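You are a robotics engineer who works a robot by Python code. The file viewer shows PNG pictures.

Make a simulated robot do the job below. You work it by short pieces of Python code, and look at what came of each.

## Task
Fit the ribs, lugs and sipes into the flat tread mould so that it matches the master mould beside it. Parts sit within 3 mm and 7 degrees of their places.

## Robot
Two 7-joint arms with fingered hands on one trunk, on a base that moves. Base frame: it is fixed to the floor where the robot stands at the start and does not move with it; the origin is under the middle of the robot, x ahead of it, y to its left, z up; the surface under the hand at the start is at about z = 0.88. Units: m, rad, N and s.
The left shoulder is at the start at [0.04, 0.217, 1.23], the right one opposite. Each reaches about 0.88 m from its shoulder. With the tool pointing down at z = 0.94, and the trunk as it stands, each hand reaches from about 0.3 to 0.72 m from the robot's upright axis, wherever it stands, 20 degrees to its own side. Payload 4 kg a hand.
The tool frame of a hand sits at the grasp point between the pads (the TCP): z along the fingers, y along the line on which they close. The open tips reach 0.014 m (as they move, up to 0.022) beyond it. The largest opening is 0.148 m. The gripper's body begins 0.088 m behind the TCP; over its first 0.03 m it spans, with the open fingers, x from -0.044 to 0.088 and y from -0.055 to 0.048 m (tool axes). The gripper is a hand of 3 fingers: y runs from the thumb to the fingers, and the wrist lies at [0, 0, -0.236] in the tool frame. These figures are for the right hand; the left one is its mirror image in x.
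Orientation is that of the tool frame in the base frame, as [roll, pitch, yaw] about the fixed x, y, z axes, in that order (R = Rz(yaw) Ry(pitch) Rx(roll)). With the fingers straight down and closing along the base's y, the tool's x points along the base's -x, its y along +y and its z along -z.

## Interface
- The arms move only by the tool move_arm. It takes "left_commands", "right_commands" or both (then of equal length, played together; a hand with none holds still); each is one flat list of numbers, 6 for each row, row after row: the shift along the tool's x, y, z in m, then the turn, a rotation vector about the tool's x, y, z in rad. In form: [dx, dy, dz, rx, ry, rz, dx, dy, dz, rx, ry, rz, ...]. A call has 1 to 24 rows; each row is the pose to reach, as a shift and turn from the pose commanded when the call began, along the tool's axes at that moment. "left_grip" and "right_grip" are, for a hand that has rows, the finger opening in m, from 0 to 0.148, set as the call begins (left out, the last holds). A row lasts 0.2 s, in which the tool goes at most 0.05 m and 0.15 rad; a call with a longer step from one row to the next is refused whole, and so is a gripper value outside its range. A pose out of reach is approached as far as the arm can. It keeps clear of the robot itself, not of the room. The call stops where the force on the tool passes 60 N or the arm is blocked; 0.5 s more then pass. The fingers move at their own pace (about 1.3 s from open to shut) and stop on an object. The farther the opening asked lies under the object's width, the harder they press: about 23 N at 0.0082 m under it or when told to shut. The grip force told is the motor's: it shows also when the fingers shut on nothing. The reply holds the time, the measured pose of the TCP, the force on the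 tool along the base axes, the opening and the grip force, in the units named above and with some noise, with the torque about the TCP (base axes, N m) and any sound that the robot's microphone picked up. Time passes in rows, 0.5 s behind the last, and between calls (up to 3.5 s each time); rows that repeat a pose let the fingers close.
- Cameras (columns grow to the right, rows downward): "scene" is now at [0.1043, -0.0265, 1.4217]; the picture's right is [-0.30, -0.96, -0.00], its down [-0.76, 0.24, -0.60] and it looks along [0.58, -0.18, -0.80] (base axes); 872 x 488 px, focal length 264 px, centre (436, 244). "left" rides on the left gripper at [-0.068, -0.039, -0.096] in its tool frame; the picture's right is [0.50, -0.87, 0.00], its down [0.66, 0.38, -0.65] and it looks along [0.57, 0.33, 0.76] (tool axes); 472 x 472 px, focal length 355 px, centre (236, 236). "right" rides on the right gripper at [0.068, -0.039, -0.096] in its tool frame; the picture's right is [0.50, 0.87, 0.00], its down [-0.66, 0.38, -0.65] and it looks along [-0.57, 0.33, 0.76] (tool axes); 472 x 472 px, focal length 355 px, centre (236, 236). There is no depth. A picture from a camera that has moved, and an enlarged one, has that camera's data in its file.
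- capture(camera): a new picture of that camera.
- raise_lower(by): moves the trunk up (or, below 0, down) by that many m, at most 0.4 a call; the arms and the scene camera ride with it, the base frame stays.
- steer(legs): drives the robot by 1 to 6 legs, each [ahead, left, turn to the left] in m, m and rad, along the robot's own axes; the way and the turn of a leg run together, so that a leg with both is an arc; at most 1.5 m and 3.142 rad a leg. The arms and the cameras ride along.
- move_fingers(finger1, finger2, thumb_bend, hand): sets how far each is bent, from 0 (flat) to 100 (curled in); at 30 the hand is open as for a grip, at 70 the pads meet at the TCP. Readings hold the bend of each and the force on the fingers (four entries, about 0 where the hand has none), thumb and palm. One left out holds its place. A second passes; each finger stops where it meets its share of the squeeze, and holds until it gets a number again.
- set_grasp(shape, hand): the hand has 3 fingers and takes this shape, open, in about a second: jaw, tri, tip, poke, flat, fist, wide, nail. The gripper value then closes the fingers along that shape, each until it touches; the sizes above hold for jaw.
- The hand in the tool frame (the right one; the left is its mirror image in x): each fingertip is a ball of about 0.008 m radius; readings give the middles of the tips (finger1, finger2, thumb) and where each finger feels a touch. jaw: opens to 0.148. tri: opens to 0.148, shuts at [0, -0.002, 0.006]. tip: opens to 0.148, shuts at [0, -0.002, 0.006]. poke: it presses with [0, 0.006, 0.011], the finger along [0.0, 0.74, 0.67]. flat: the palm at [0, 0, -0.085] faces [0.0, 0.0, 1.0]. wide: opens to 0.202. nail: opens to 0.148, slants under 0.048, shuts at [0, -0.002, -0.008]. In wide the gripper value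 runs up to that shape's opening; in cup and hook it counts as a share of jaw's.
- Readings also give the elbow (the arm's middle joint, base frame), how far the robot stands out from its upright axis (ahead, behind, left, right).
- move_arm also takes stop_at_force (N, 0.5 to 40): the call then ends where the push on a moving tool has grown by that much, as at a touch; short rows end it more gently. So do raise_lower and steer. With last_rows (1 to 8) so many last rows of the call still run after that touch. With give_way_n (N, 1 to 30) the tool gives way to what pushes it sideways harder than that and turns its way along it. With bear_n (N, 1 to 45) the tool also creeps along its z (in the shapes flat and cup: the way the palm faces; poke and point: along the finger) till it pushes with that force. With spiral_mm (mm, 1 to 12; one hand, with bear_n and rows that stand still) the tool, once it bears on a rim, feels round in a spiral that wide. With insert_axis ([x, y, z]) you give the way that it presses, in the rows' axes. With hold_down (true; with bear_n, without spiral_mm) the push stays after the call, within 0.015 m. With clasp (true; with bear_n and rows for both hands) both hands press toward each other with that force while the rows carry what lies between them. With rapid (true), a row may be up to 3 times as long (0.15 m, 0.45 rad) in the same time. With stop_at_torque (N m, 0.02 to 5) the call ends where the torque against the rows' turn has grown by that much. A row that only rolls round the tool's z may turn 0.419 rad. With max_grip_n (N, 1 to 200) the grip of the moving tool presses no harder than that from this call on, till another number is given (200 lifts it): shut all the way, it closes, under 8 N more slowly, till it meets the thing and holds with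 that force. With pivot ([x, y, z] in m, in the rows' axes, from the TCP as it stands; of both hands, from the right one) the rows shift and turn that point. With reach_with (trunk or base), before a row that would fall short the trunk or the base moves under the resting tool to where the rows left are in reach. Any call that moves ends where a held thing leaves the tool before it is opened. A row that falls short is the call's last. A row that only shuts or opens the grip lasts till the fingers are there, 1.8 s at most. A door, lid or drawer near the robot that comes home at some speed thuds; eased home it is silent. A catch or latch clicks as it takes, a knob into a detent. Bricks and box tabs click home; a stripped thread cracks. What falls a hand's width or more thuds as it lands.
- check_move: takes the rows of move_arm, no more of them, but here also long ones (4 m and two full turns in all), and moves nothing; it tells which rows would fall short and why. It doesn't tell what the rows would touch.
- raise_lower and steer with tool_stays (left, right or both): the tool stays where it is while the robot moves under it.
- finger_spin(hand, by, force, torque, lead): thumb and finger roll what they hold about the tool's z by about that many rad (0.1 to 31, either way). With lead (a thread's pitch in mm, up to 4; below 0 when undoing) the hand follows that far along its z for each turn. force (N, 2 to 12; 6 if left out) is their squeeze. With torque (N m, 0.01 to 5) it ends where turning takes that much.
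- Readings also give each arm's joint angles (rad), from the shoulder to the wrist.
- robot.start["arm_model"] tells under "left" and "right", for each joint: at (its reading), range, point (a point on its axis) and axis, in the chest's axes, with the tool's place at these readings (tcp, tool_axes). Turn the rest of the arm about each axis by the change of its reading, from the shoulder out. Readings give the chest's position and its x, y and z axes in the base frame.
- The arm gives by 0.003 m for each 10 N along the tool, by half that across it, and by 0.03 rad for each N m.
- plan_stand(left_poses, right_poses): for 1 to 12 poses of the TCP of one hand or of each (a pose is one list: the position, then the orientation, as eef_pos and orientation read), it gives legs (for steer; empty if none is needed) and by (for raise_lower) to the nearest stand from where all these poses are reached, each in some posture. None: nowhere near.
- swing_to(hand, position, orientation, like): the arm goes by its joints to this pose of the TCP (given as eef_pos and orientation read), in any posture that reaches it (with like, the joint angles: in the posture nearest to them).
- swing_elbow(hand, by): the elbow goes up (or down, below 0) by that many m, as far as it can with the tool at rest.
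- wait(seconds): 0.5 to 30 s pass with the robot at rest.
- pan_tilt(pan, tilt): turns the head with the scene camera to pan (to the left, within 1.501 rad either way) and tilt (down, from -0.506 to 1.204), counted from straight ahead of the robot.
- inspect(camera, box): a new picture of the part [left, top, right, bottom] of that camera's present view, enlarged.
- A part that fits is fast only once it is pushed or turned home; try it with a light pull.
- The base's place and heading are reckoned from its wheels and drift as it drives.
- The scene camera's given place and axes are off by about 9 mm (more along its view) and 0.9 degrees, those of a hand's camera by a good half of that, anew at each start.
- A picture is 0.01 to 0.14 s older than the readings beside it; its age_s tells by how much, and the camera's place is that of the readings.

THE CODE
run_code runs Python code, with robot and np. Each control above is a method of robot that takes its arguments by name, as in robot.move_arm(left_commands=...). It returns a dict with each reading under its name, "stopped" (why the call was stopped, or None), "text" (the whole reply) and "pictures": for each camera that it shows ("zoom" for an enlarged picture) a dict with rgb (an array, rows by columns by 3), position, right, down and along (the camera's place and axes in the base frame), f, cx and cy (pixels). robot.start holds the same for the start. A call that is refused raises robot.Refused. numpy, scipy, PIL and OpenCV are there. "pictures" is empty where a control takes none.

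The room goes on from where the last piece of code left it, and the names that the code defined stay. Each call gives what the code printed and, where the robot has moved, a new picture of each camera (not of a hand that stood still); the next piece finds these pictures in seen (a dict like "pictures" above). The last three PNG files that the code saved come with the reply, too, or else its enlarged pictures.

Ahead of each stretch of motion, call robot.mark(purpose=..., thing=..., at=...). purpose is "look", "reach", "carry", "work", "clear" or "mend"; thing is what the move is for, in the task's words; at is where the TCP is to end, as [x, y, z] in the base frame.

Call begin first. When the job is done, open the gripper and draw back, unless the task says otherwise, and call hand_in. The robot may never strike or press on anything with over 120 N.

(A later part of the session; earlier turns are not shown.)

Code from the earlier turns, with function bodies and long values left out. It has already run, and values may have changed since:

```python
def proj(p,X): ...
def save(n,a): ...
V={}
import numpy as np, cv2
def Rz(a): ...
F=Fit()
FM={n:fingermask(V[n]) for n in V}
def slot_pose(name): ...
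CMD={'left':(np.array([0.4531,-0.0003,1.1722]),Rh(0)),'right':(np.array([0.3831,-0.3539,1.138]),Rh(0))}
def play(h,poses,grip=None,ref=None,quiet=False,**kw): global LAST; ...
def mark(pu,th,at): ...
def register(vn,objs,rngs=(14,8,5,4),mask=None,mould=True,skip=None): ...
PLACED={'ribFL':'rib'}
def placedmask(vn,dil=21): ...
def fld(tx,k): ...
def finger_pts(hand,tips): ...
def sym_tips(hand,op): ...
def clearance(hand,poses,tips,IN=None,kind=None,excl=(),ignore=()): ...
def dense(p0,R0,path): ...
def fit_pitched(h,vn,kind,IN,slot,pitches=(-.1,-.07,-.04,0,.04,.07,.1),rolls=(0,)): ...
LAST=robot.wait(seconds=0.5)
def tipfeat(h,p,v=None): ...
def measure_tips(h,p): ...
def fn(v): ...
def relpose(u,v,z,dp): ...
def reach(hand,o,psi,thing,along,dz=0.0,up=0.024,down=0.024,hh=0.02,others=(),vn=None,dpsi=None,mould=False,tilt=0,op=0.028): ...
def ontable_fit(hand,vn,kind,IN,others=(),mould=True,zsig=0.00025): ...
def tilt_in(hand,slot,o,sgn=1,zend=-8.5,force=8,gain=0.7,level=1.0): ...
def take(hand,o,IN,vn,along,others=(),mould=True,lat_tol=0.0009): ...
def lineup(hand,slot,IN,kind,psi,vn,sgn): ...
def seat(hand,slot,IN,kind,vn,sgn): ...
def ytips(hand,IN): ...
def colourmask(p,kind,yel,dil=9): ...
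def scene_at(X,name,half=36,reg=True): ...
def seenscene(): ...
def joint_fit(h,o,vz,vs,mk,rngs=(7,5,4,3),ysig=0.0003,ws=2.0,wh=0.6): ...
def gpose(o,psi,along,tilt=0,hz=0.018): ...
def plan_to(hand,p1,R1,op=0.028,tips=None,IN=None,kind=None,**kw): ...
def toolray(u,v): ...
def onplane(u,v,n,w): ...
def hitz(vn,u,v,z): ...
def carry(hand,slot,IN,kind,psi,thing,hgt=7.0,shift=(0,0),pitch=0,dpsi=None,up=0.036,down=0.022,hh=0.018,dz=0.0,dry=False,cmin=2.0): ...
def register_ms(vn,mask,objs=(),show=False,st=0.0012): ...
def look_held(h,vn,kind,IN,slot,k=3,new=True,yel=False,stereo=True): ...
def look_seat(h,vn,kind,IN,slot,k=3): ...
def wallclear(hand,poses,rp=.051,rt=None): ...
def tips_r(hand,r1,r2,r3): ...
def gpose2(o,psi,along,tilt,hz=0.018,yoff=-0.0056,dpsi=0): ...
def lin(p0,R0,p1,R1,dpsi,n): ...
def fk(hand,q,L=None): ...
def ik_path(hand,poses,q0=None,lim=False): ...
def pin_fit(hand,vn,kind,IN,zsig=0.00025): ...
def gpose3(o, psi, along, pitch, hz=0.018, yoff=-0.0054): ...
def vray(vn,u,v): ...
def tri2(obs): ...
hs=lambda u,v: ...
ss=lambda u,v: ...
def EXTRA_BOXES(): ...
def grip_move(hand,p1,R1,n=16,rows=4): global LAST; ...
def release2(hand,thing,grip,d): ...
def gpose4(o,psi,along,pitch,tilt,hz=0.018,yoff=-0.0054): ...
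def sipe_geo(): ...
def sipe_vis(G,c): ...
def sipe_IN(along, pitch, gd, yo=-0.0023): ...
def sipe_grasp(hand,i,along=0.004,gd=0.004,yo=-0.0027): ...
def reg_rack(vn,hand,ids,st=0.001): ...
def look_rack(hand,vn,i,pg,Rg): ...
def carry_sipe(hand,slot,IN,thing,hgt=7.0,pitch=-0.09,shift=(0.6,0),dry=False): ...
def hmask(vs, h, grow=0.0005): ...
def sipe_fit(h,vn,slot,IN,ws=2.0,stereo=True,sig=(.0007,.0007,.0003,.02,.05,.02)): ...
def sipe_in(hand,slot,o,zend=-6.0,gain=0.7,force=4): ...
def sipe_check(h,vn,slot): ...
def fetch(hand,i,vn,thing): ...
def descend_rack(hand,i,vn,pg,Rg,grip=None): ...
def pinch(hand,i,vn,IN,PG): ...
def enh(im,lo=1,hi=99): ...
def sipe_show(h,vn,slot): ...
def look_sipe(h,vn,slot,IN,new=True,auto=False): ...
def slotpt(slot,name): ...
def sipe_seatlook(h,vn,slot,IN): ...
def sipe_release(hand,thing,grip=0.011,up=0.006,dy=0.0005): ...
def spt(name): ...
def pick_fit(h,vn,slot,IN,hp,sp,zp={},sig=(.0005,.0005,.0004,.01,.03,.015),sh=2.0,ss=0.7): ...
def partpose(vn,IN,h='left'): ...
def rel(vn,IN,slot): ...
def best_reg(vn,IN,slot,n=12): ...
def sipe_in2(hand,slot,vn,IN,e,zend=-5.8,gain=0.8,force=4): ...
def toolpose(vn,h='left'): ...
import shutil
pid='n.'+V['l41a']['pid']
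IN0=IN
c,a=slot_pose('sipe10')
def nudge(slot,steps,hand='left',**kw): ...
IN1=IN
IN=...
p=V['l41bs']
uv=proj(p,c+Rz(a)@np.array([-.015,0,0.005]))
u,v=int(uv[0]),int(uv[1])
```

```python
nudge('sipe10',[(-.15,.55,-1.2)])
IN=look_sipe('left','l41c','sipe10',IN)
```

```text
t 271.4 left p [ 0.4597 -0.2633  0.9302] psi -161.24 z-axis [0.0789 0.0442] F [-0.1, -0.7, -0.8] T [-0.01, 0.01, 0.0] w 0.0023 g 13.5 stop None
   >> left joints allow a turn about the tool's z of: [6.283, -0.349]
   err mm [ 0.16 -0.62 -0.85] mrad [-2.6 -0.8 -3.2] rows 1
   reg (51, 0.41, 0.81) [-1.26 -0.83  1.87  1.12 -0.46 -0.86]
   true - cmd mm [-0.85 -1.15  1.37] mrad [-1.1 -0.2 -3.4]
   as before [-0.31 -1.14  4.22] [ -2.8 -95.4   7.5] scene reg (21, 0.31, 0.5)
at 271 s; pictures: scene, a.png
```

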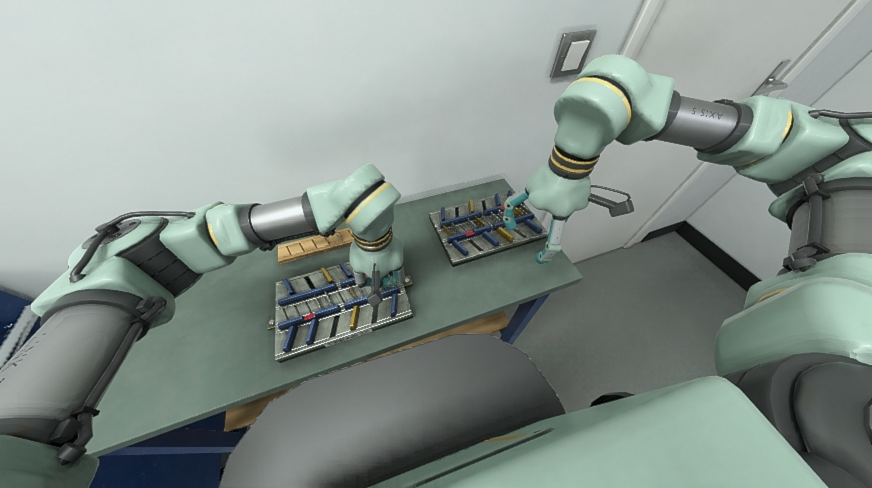

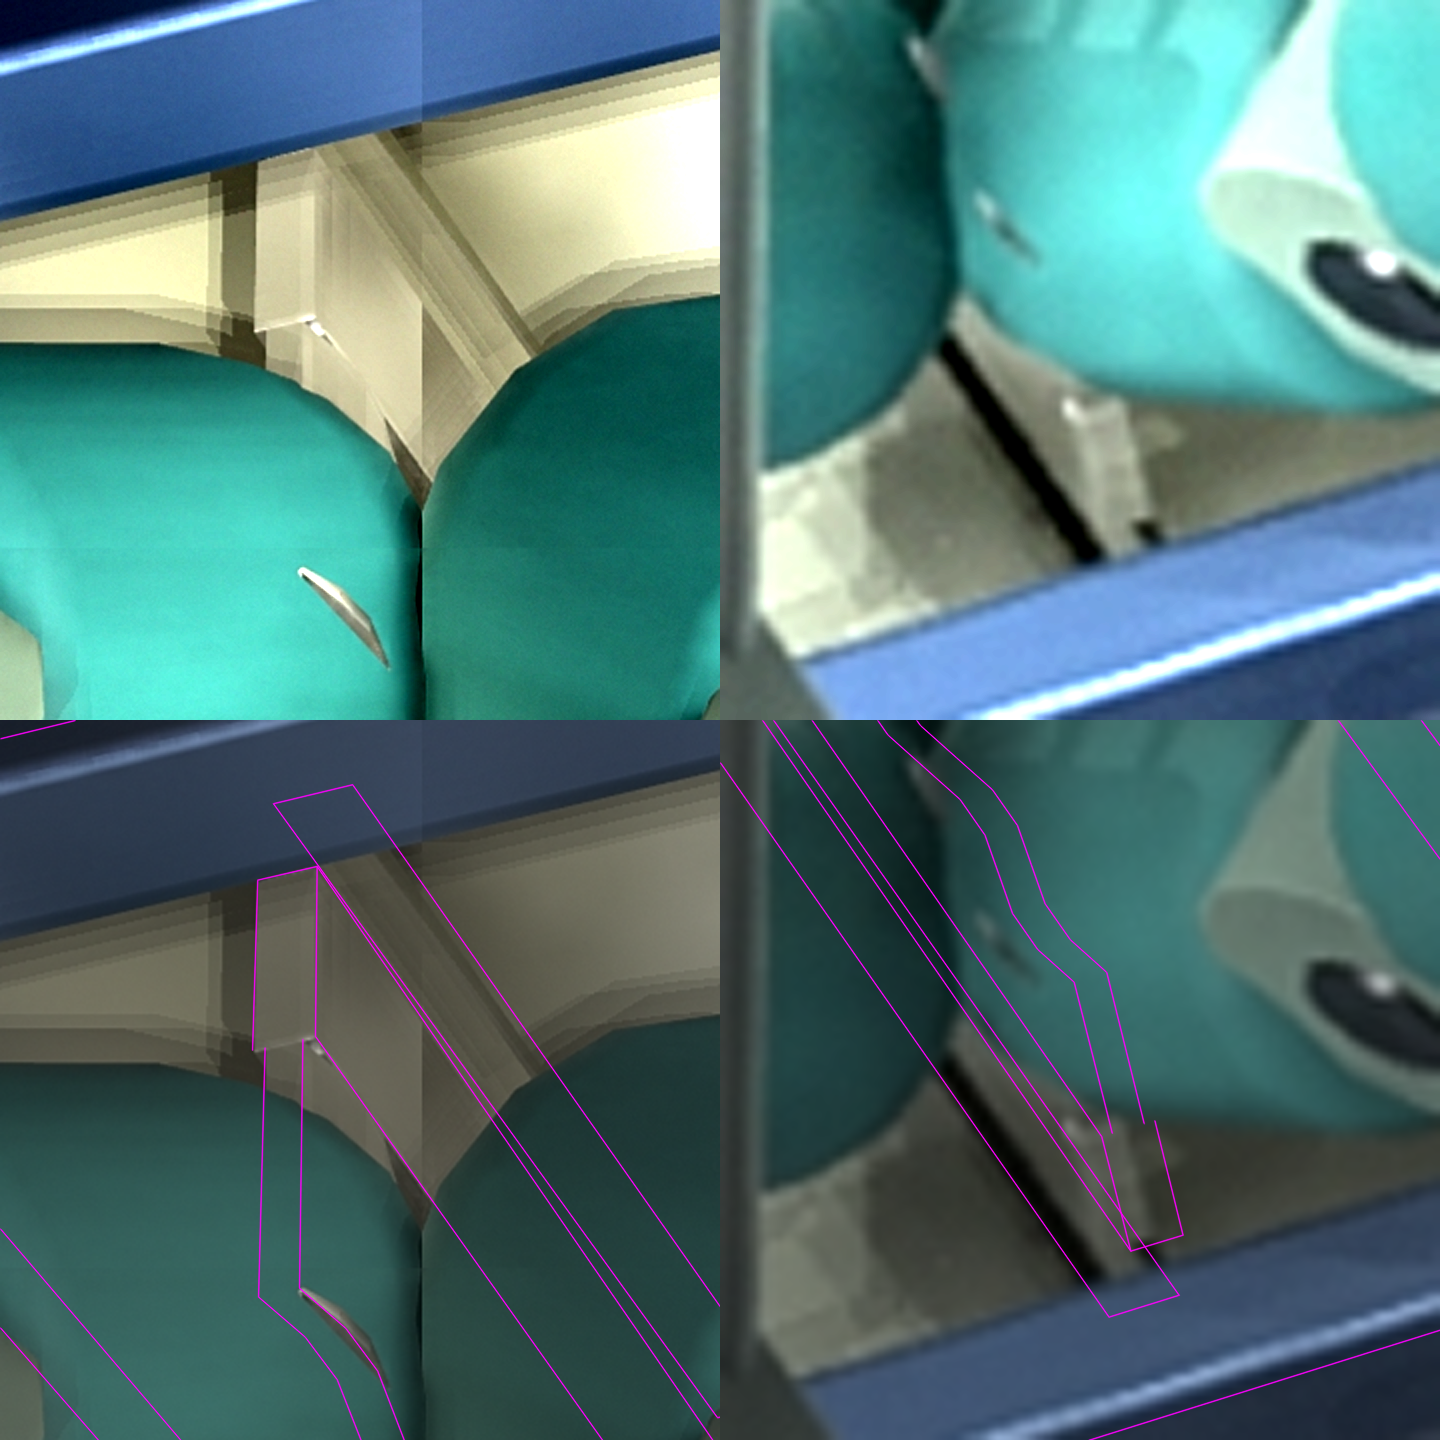

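```python
IN2=IN
IN=pick_fit('left','l41c','sipe10',IN2,dict(Br=(258,161),Bl=(316,148),Fr=(254,331),Fl=(315,314),Tl=(300,570),**{'Sl~':(445,249)}),dict(Fl=(1074,419),Fr=(1123,405),Br=(1151,521)),sig=(.0002,.0002,.0002,.005,.01,.005))
p=V['l41cs']; uv=proj(p,c+Rz(a)@np.array([-.015,0,0.005])); u,v=int(uv[0]),int(uv[1])
save('b.png',F.draw('l41cs',['mould','h_l41c'],box=[u-200,v-60,u+150,v+120],sc=4))
save('a.png',F.draw('l41c',['mould','h_l41c'],box=[350,100,1416,700],sc=1.3))
```

```text
picked [ 0.45 -0.04  4.22] [ -2.9 -95.    7.7] res [-0.  -0.1  0.3 -0.2 -0.3  0.1  0.2  0.8 -0.1 -0.2  0.2 -0.6  0.4  0.2  0.   0.3 -0.2  0.  -0.1 -0.   0.  -0.   0.1  0.3  1.3  0. ]
   near bottom end in slot frame (slot end -16.9) [-15.88  -0.17   2.66]
   in tool: bottom centre mm [ 5.39 -2.   25.19] turn mrad (x,y,z) [-19.4   5.9 -22.3]
at 271 s; pictures: b.png, a.png
```

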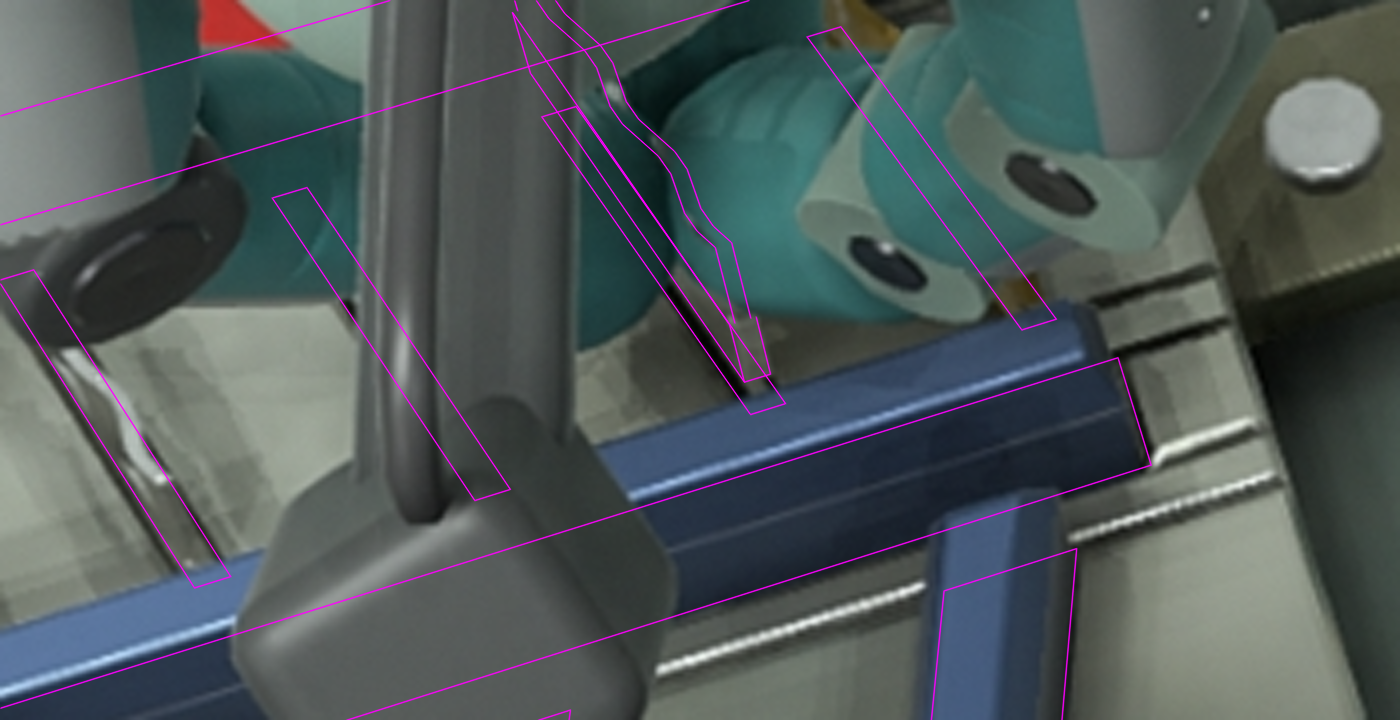

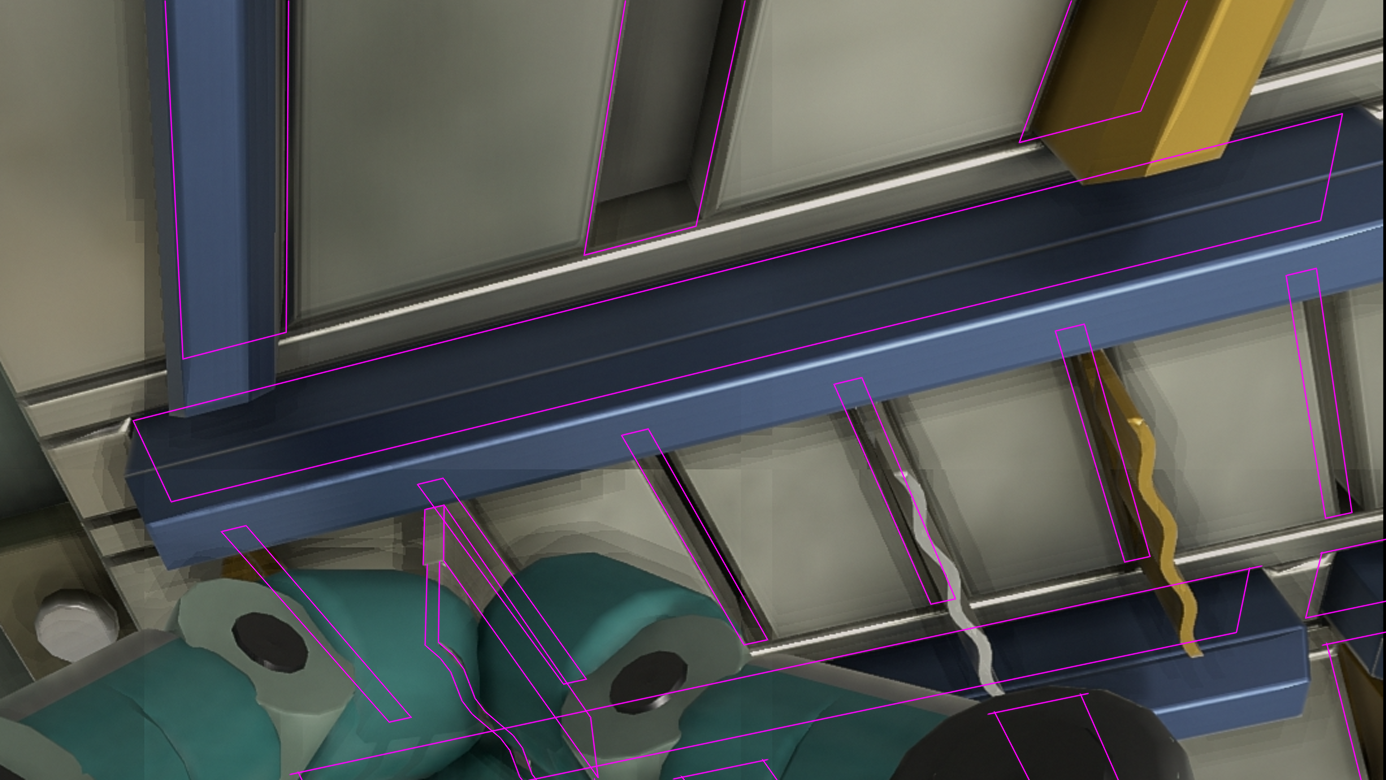

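```python
pid='n.'+V['l41c']['pid']; keep=F.v[pid].copy(); mask=FM['l41c']|placedmask('l41c',13); print(np.round(keep*1000,2))
for dz,du in ((0,0),(-1,.5),(-1.4,.7),(-1.8,.9),(-2.3,1.1)):
    F.v[pid][:]=keep+np.r_[du*.00095,du*.0003,dz*.001,0,0,0]; register('l41c',[],rngs=(5,4,3),mask=mask); print(F.stat('l41c','mould'),np.round(F.v[pid]*1000,2),rel('l41c',IN,'sipe10'))
F.v[pid][:]=keep+np.r_[.7*.00095,.7*.0003,-1.4*.001,0,0,0]; register('l41c',[],rngs=(5,4,3),mask=mask)
save('a.png',F.draw('l41c',['mould'],box=[350,100,1416,700],sc=1.3))
```

```text
[-0.92  0.47  1.88  1.12 -0.46 -0.86]
(36, 0.36, 0.89) [-0.95  0.21  1.1   1.3  -0.7  -1.74] [ 0.35 -0.28  3.44]
(43, 1.13, 1.11) [-0.1   0.69 -0.66  0.14 -0.34 -3.38] [ 1.29 -0.14  1.68]
(44, 0.45, 0.9) [ 0.54  0.62  0.06 -0.33  0.12 -1.47] [ 1.85 -0.42  2.38]
(49, 0.45, 0.89) [-0.34  0.35 -0.17  0.27 -0.06 -1.47] [ 0.94 -0.36  2.17]
(48, 0.41, 0.85) [-0.32  0.37 -0.2   0.35 -0.11 -1.36] [ 0.96 -0.35  2.13]
at 271 s; pictures: a.png
```

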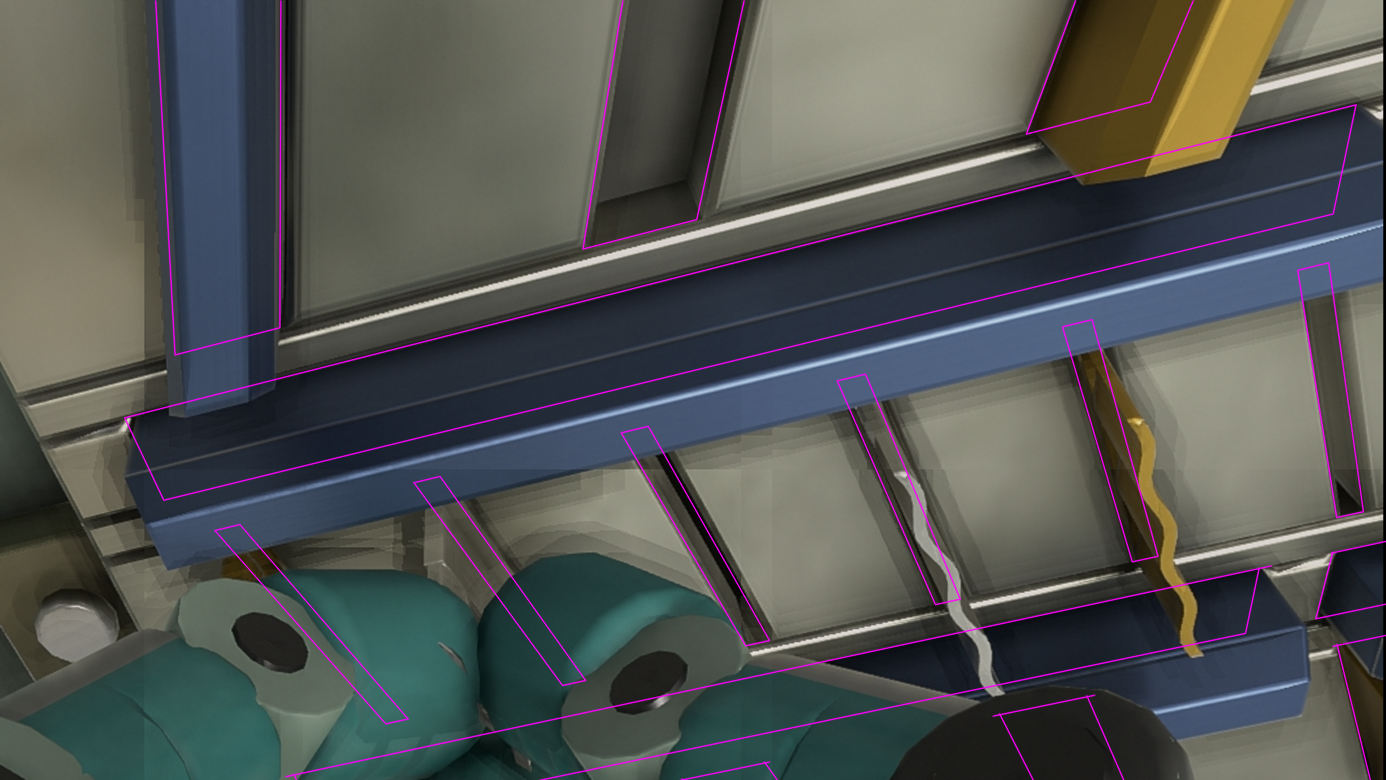

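```python
F.v[pid][:]=np.array([-0.34,0.35,-0.17,0.27,-0.06,-1.47])/1000
sipe_in2('left','sipe10','l41c',IN,(0.9,-0.2,2.5),zend=-5.6,gain=0.8)
sipe_seatlook('left','l41d','sipe10',IN); print(LAST['left_joint angles'])
```

```text
ro [ -3.6 -94.3   7.1]
[(('fingers', 'ribNR'), 1.8, 0), (('fingers', 'sipe11'), 1.9, 0), (('fingers', 'ribFR'), 3.6, 0), (('fingers', 'plate'), 7.6, 0)]
t 273.5 left p [ 0.4596 -0.2635  0.9225] psi -161.32 z-axis [-0.005   0.0148] F [1.1, -0.2, 0.5] T [0.01, 0.0, 0.02] w 0.0026 g 14.3 stop None
   >> left joints allow a turn about the tool's z of: [6.109, -0.349]
   err mm [-0.89 -1.69 -2.47] mrad [ 0.5 -5.5  0.3] rows 9
   reg (41, 0.39, 0.65) [-0.18  0.2   0.93 -0.1  -1.06 -3.33]
   if unmoved in hand [-0.9  -0.05 -4.84] [-4.3 -6.   3.6]
   true - cmd mm [-0.67 -0.38 -1.02]
[1.269, 0.22, -1.422, 1.868, -2.587, 2.168, 2.745]
at 273 s; pictures: scene, left, a.png
```

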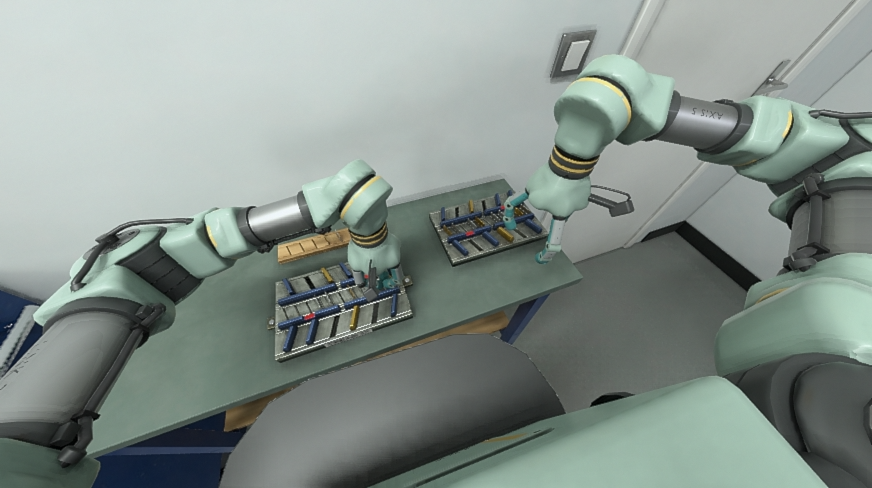

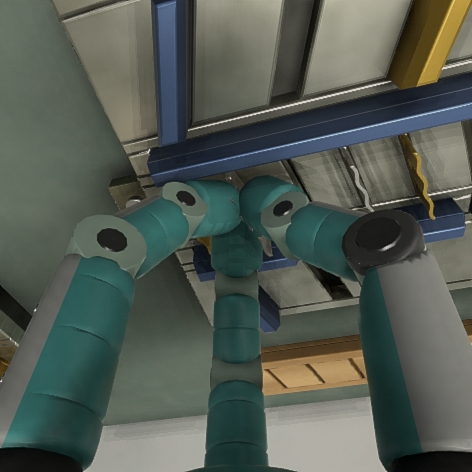

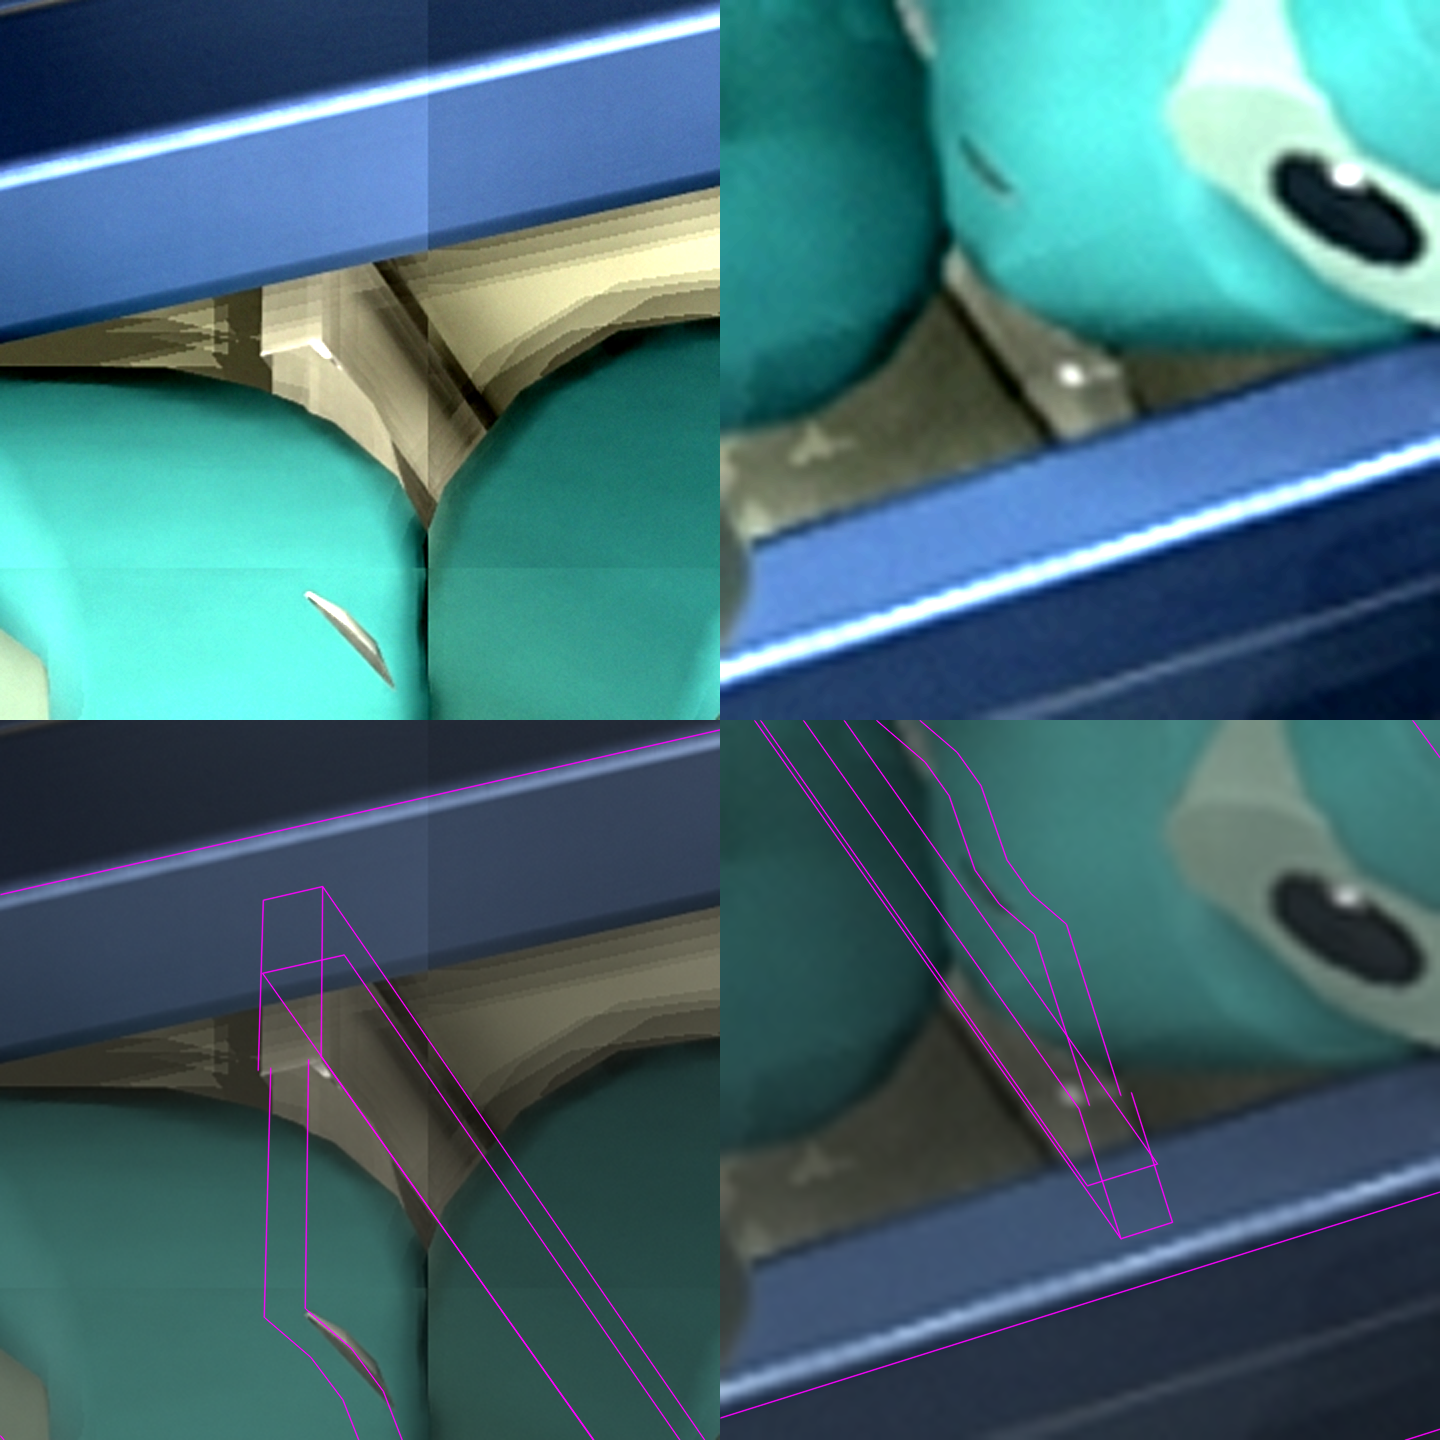

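```python
def let_go(slot,vn,thing,grip=0.0135):
    p0,R0=CMD['left']; mark('clear',thing,p0+[0,0,.0025])
    poses=[(p0+[0,0,.001],R0),(p0+[0,0,.0025],R0)]
    play('left',poses,grip=grip,ref=CMD['left']); CMD['left']=poses[-1]
    print(LAST['left_fingertips'],LAST['left_finger forces'])
    PLACED[slot]='sipe'; sipe_check('left',vn,slot)
let_go('sipe10','l41e','silver sipe')
```

```text
t 274.4 left p [ 0.4603 -0.2636  0.9249] psi -161.32 z-axis [-0.0069  0.0141] F [-0.8, 0.0, -0.2] T [0.0, -0.02, 0.0] w 0.0106 g 0.0 stop None
   >> left joints allow a turn about the tool's z of: [6.109, -0.524]
   err mm [ 0.48 -1.41 -1.56] mrad [-0.2  1.9  4.6] rows 2
[[-0.0086, 0.0068, 0.005], [0.0098, 0.0057, 0.005], [0.0001, -0.0136, 0.0056]] [0.1, 0.0, 0.0, 0.0, 0.0, 0.0]
   reg (50, 0.27, 0.69) [0.66 0.86 0.28 1.   1.07 1.57]
   hand 0.76 [-0.13 -0.15 -8.24] [-50.7  -8.6   1.6]
at 274 s; pictures: scene, left, a.png
```

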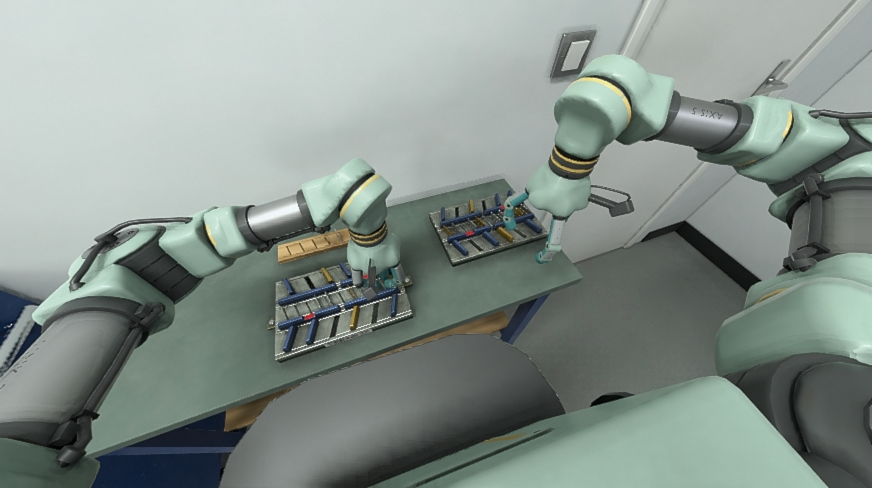

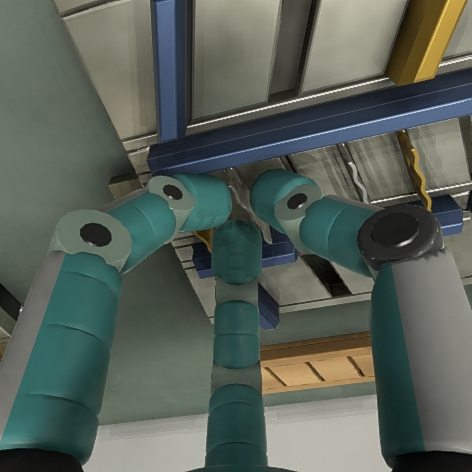

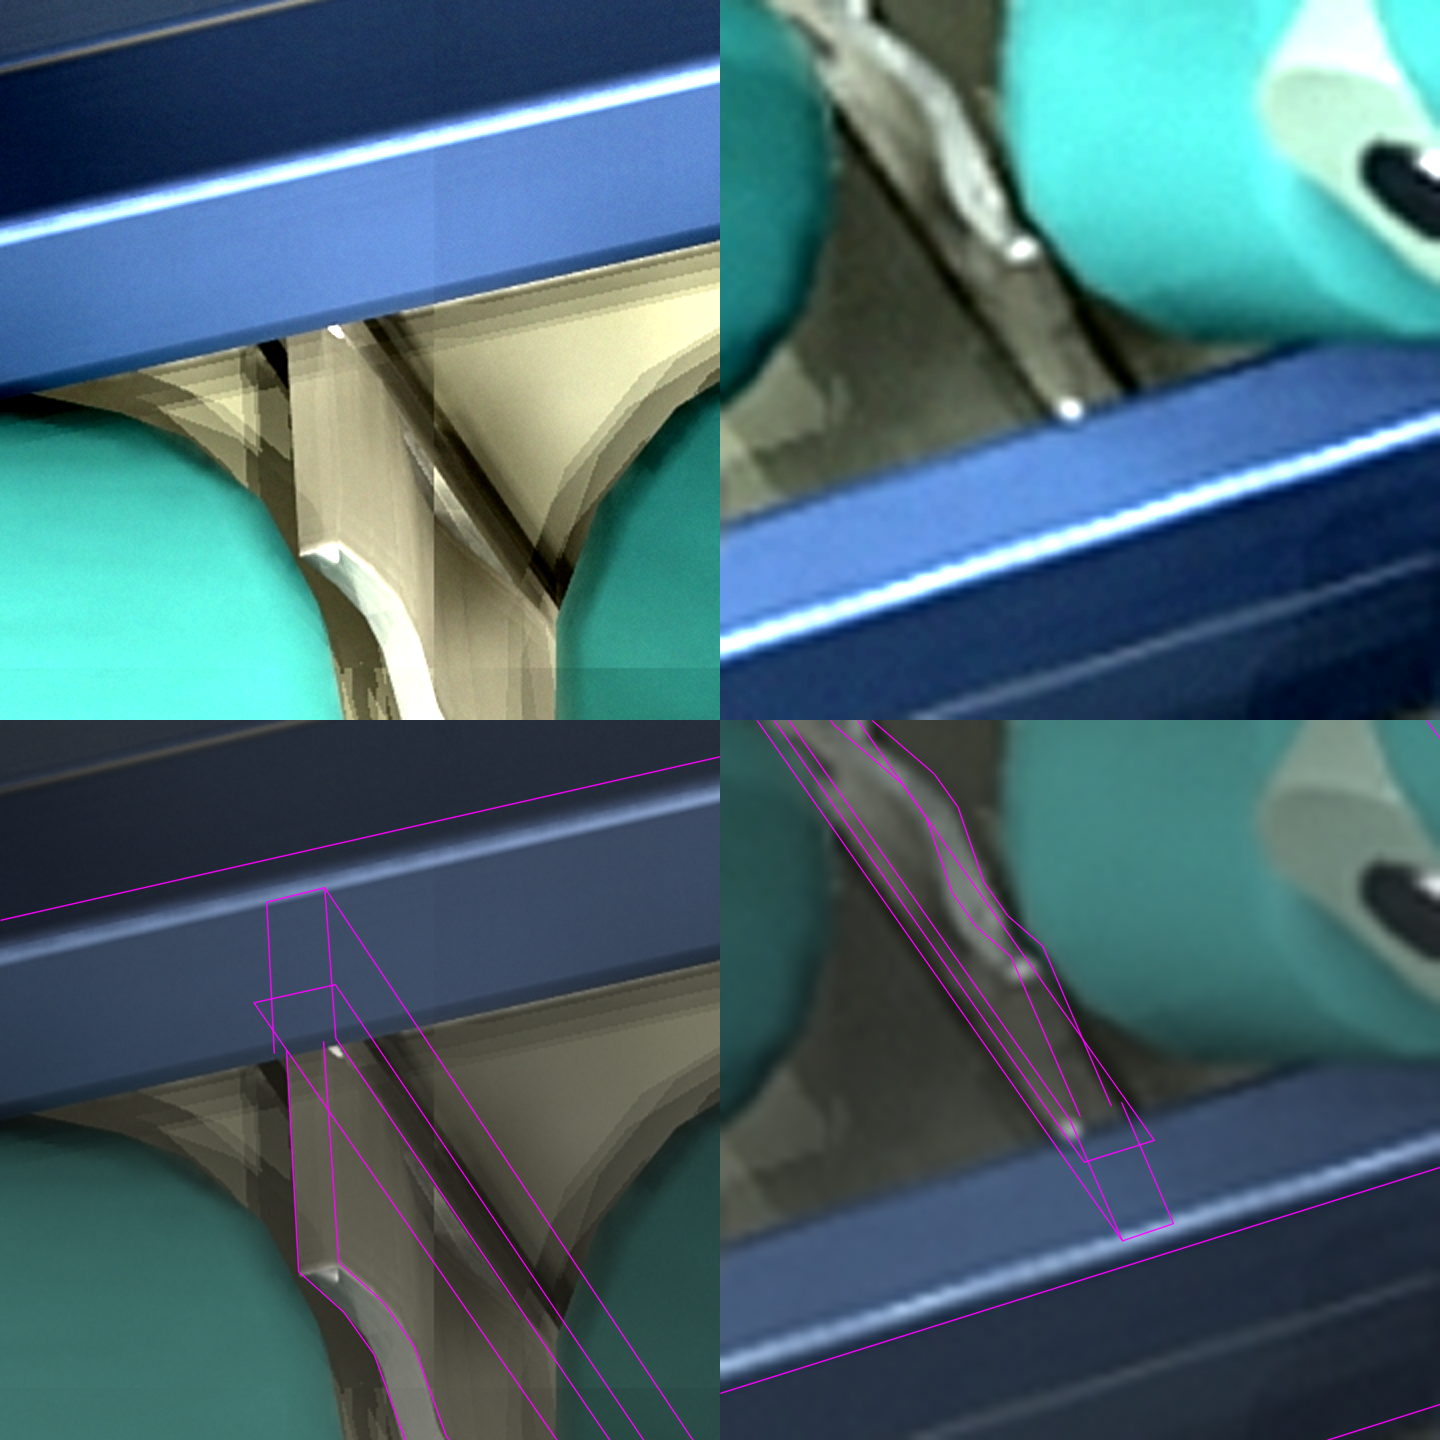

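```python
p0,R0=CMD['left']; mark('clear','silver sipe',p0+[0,0,.007])
poses=[(p0+[0,0,.003],R0),(p0+[0,0,.007],R0)]
play('left',poses,ref=CMD['left'],quiet=True); CMD['left']=poses[-1]
sipe_check('left','l41f','sipe10'); shutil.copy('a.png','c.png')
IN,PG=fetch('left',4,'l42','gold sipe')
```

```text
reg (54, 0.7, 0.94) [-0.11  0.69  0.15 -1.05 -0.68 -4.2 ]
   hand 0.69 [-0.17 -0.15 -9.58] [-55.3 -21.2  -0.5]
rows 9 clear [(('fingers', 'ribNR'), 5.1, 0), (('fingers', 'sipe11'), 5.9, 0), (('fingers', 'sipe10'), 7.1, 0), (('fingers', 'rs4'), 7.1, 35)] wall (30.3, 'f2', 35, 36)
   z [np.float64(0.95), np.float64(0.955), np.float64(0.955), np.float64(0.953), np.float64(0.951), np.float64(0.948), np.float64(0.945), np.float64(0.938), np.float64(0.928)]
   every row is in reach
t 277.5 left p [ 0.6328 -0.1493  0.9287] psi -160.92 z-axis [-0.0052 -0.0001] F [-0.6, -0.6, -0.1] T [-0.03, 0.01, -0.01] w 0.0195 g 0.0 stop None
   >> left joints allow a turn about the tool's z of: [5.411, -1.047]
   err mm [-0.19  1.41  0.8 ] mrad [-0.1  5.2 -4. ] rows 9
reg 96 0.42 [ 0.86 -0.59 -0.41  0.06  0.27  0.38]
   in tool: bottom centre mm [ 2.5  -1.49 42.73] turn mrad (x,y,z) [-2.   4.3 -4.1]
   off target mm [  1.18  -0.83 -16.94] mrad [ 2.  -4.3  4.1]
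t 278.8 left p [ 0.6316 -0.1527  0.9108] psi -160.52 z-axis [0.0052 0.0002] F [-0.2, 0.6, 0.5] T [0.0, 0.0, 0.0] w 0.0195 g 0.0 stop None
   >> left joints allow a turn about the tool's z of: [5.411, -1.047]
   err mm [-1.39 -1.99 -1.1 ] mrad [ 0.2 -5.2  3. ] rows 3
reg 134 0.44 [ 1.52  0.03 -0.22 -0.38  0.5   0.59]
   in tool: bottom centre mm [ 3.41 -3.77 24.8 ] turn mrad (x,y,z) [ 1.6 -4.   4.5]
   off target mm [0.01 1.35 1.01] mrad [-1.6  4.  -4.5]
at 279 s; pictures: scene, left, c.png, a.png
```

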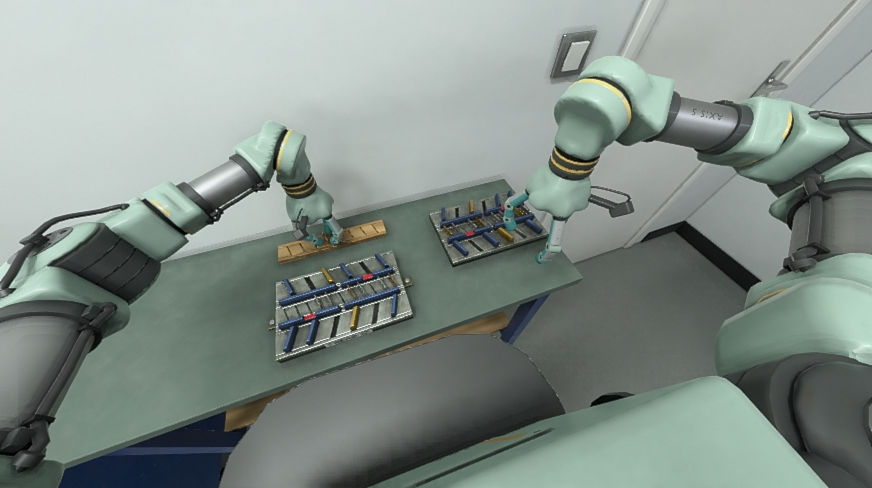

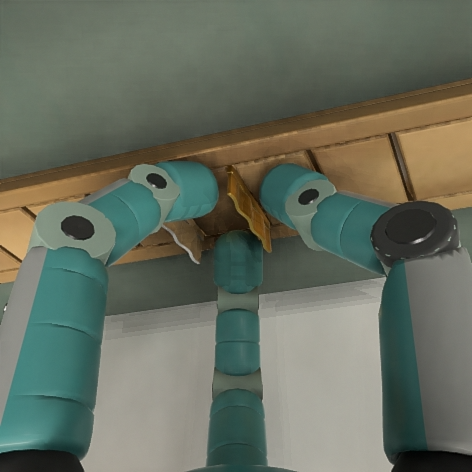

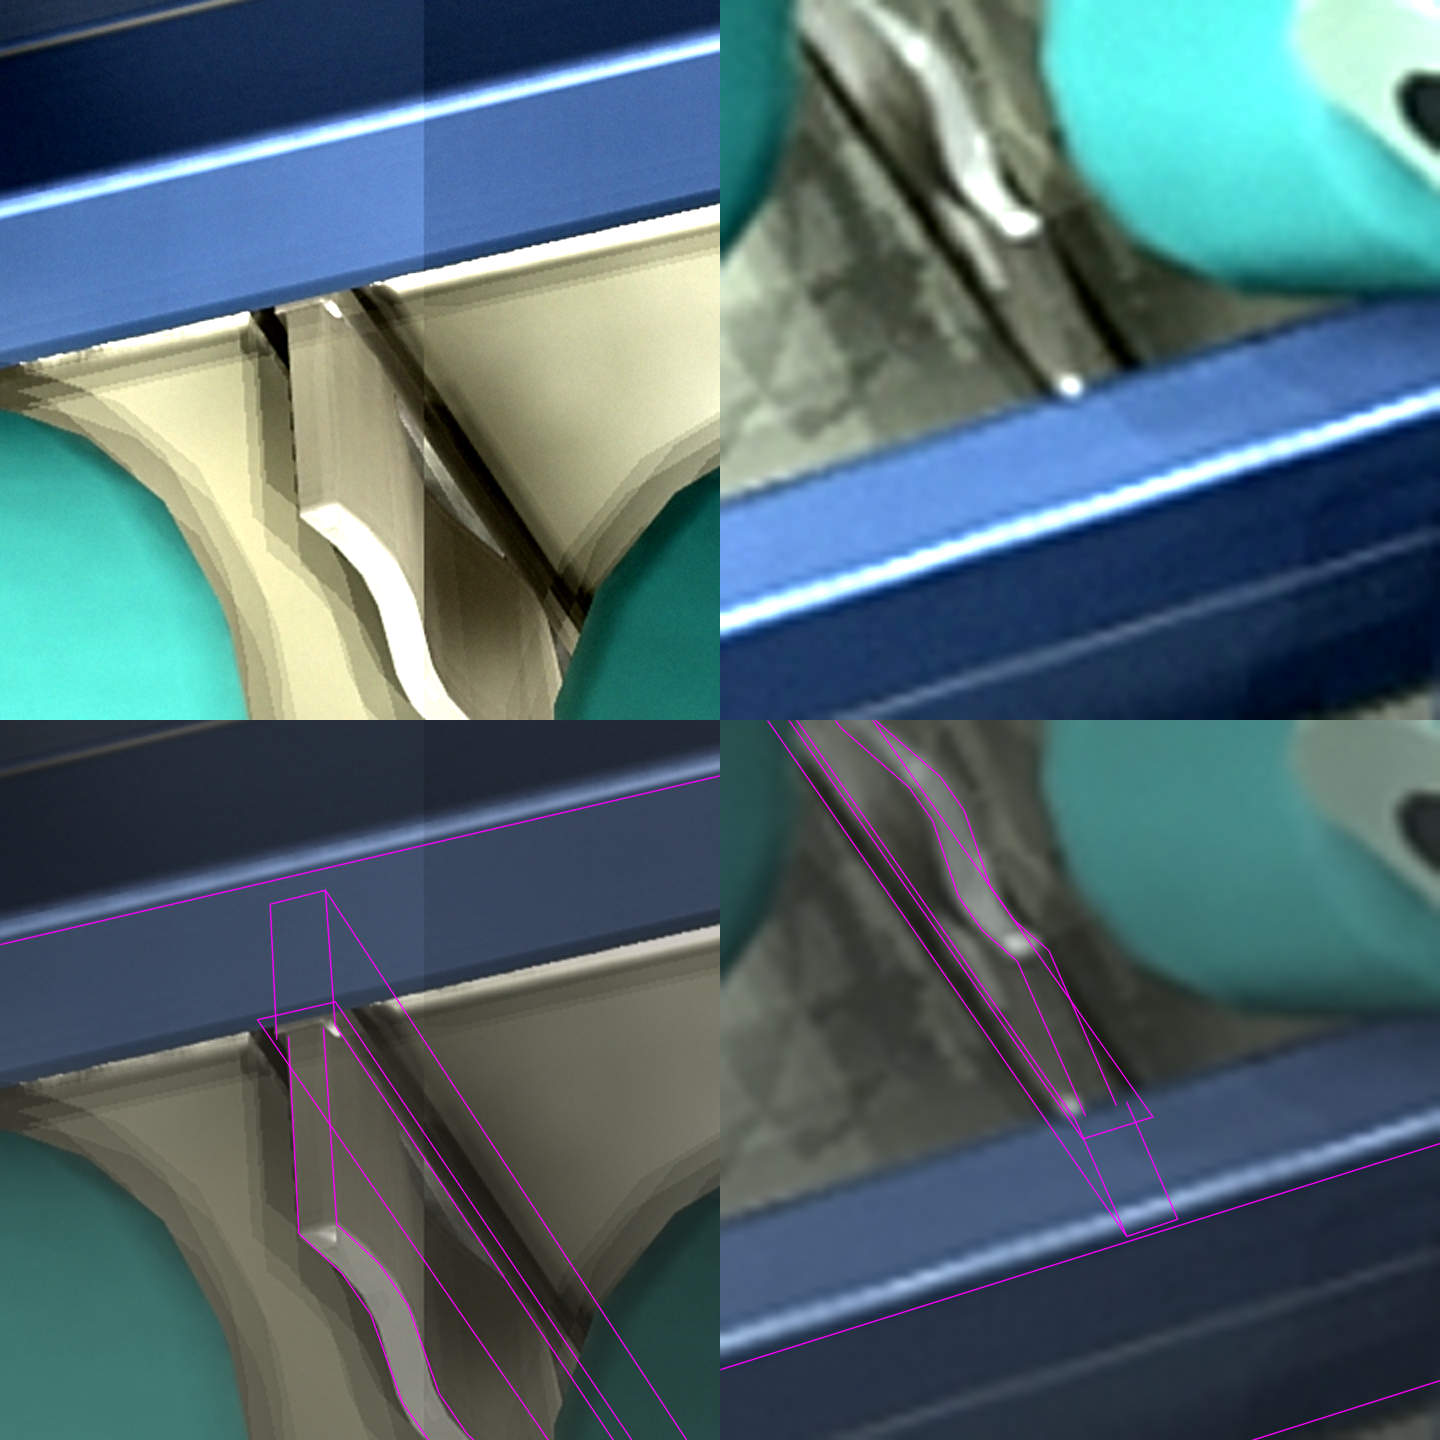

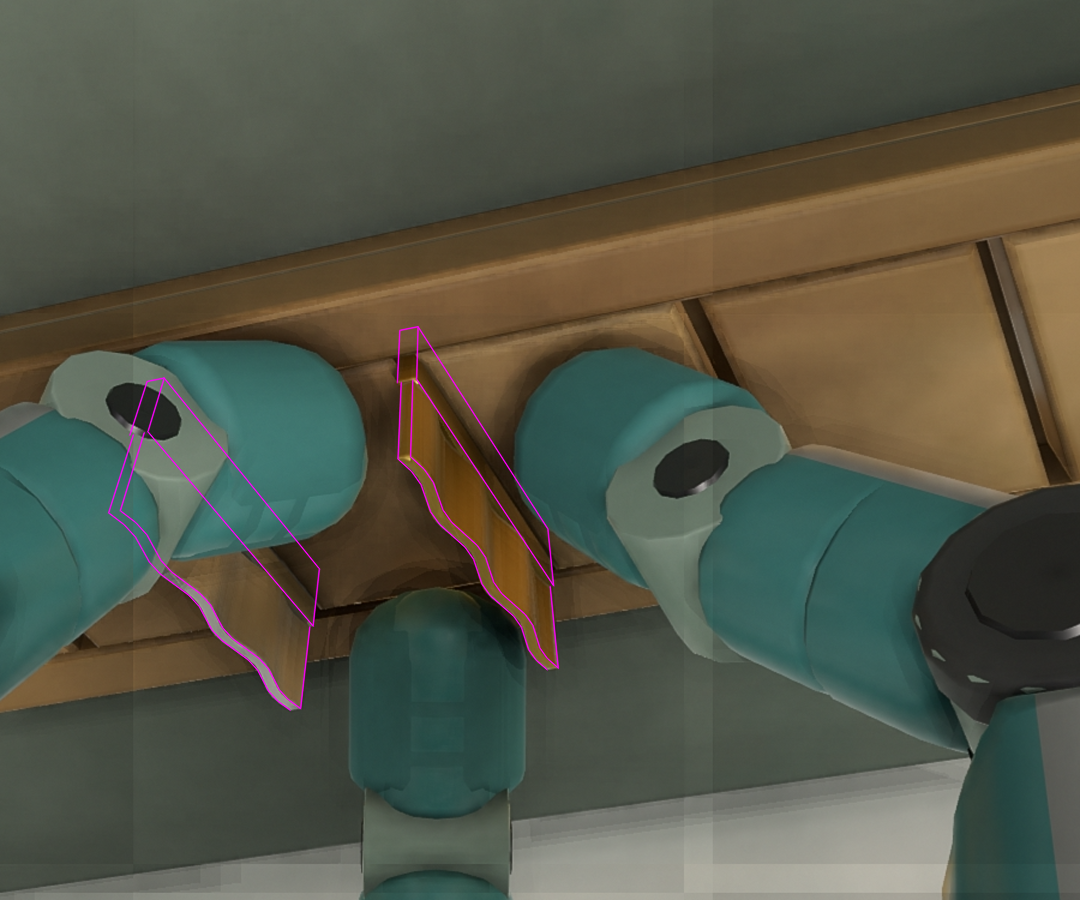

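```python
import dis
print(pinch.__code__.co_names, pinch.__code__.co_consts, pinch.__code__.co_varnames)
print(PG if not isinstance(PG,tuple) else PG[0], CMD['left'][0])
```

```text
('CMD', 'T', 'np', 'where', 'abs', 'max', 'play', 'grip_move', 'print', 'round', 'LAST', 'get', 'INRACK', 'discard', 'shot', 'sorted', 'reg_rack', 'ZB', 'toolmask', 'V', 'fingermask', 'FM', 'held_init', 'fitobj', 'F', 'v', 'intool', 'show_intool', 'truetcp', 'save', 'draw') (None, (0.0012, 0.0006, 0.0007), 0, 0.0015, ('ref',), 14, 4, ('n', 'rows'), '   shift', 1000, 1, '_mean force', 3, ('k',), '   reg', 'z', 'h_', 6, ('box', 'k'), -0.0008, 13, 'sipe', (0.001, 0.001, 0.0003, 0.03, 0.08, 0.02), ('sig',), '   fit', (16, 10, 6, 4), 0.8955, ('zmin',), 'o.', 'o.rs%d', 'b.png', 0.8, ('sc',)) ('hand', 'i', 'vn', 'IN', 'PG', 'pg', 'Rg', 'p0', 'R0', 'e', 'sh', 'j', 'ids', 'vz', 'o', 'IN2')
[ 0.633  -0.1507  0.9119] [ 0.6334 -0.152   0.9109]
at 279 s; pictures: none, as the robot has not moved
```

```python
IN=pinch('left',4,'l43',IN,PG)
```

```text
t 280.1 left p [ 0.632  -0.1531  0.9113] psi -160.41 z-axis [ 0.0034 -0.0005] F [-0.3, 0.3, -0.3] T [-0.01, 0.01, -0.02] w 0.0015 g 14.1 stop None
   tips [[-0.0059, 0.0039, 0.0053], [0.0053, 0.004, 0.0061], [0.0, -0.0093, 0.0063]] [7.8, 8.5, 0.0, 0.0, 9.0, 0.0] [[-0.0034, 0.0003, 0.0051], [0.0036, 0.0012, 0.0058], [0.0001, -0.0043, 0.0057]]
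   shift [ 0.  -1.3 -1. ] [0.07, 0.34, 0.04]
   reg 26 0.29 [ 0.46  1.22 -0.05  0.    0.11  0.27]
   fit (42, np.float64(0.55)) [ 0.5 -0.  -0.   7.8  5.4 -1.8]
   in tool: bottom centre mm [ 4.51 -2.62 25.69] turn mrad (x,y,z) [ 7.  -1.3 -3.3]
at 280 s; pictures: scene, left, b.png
```

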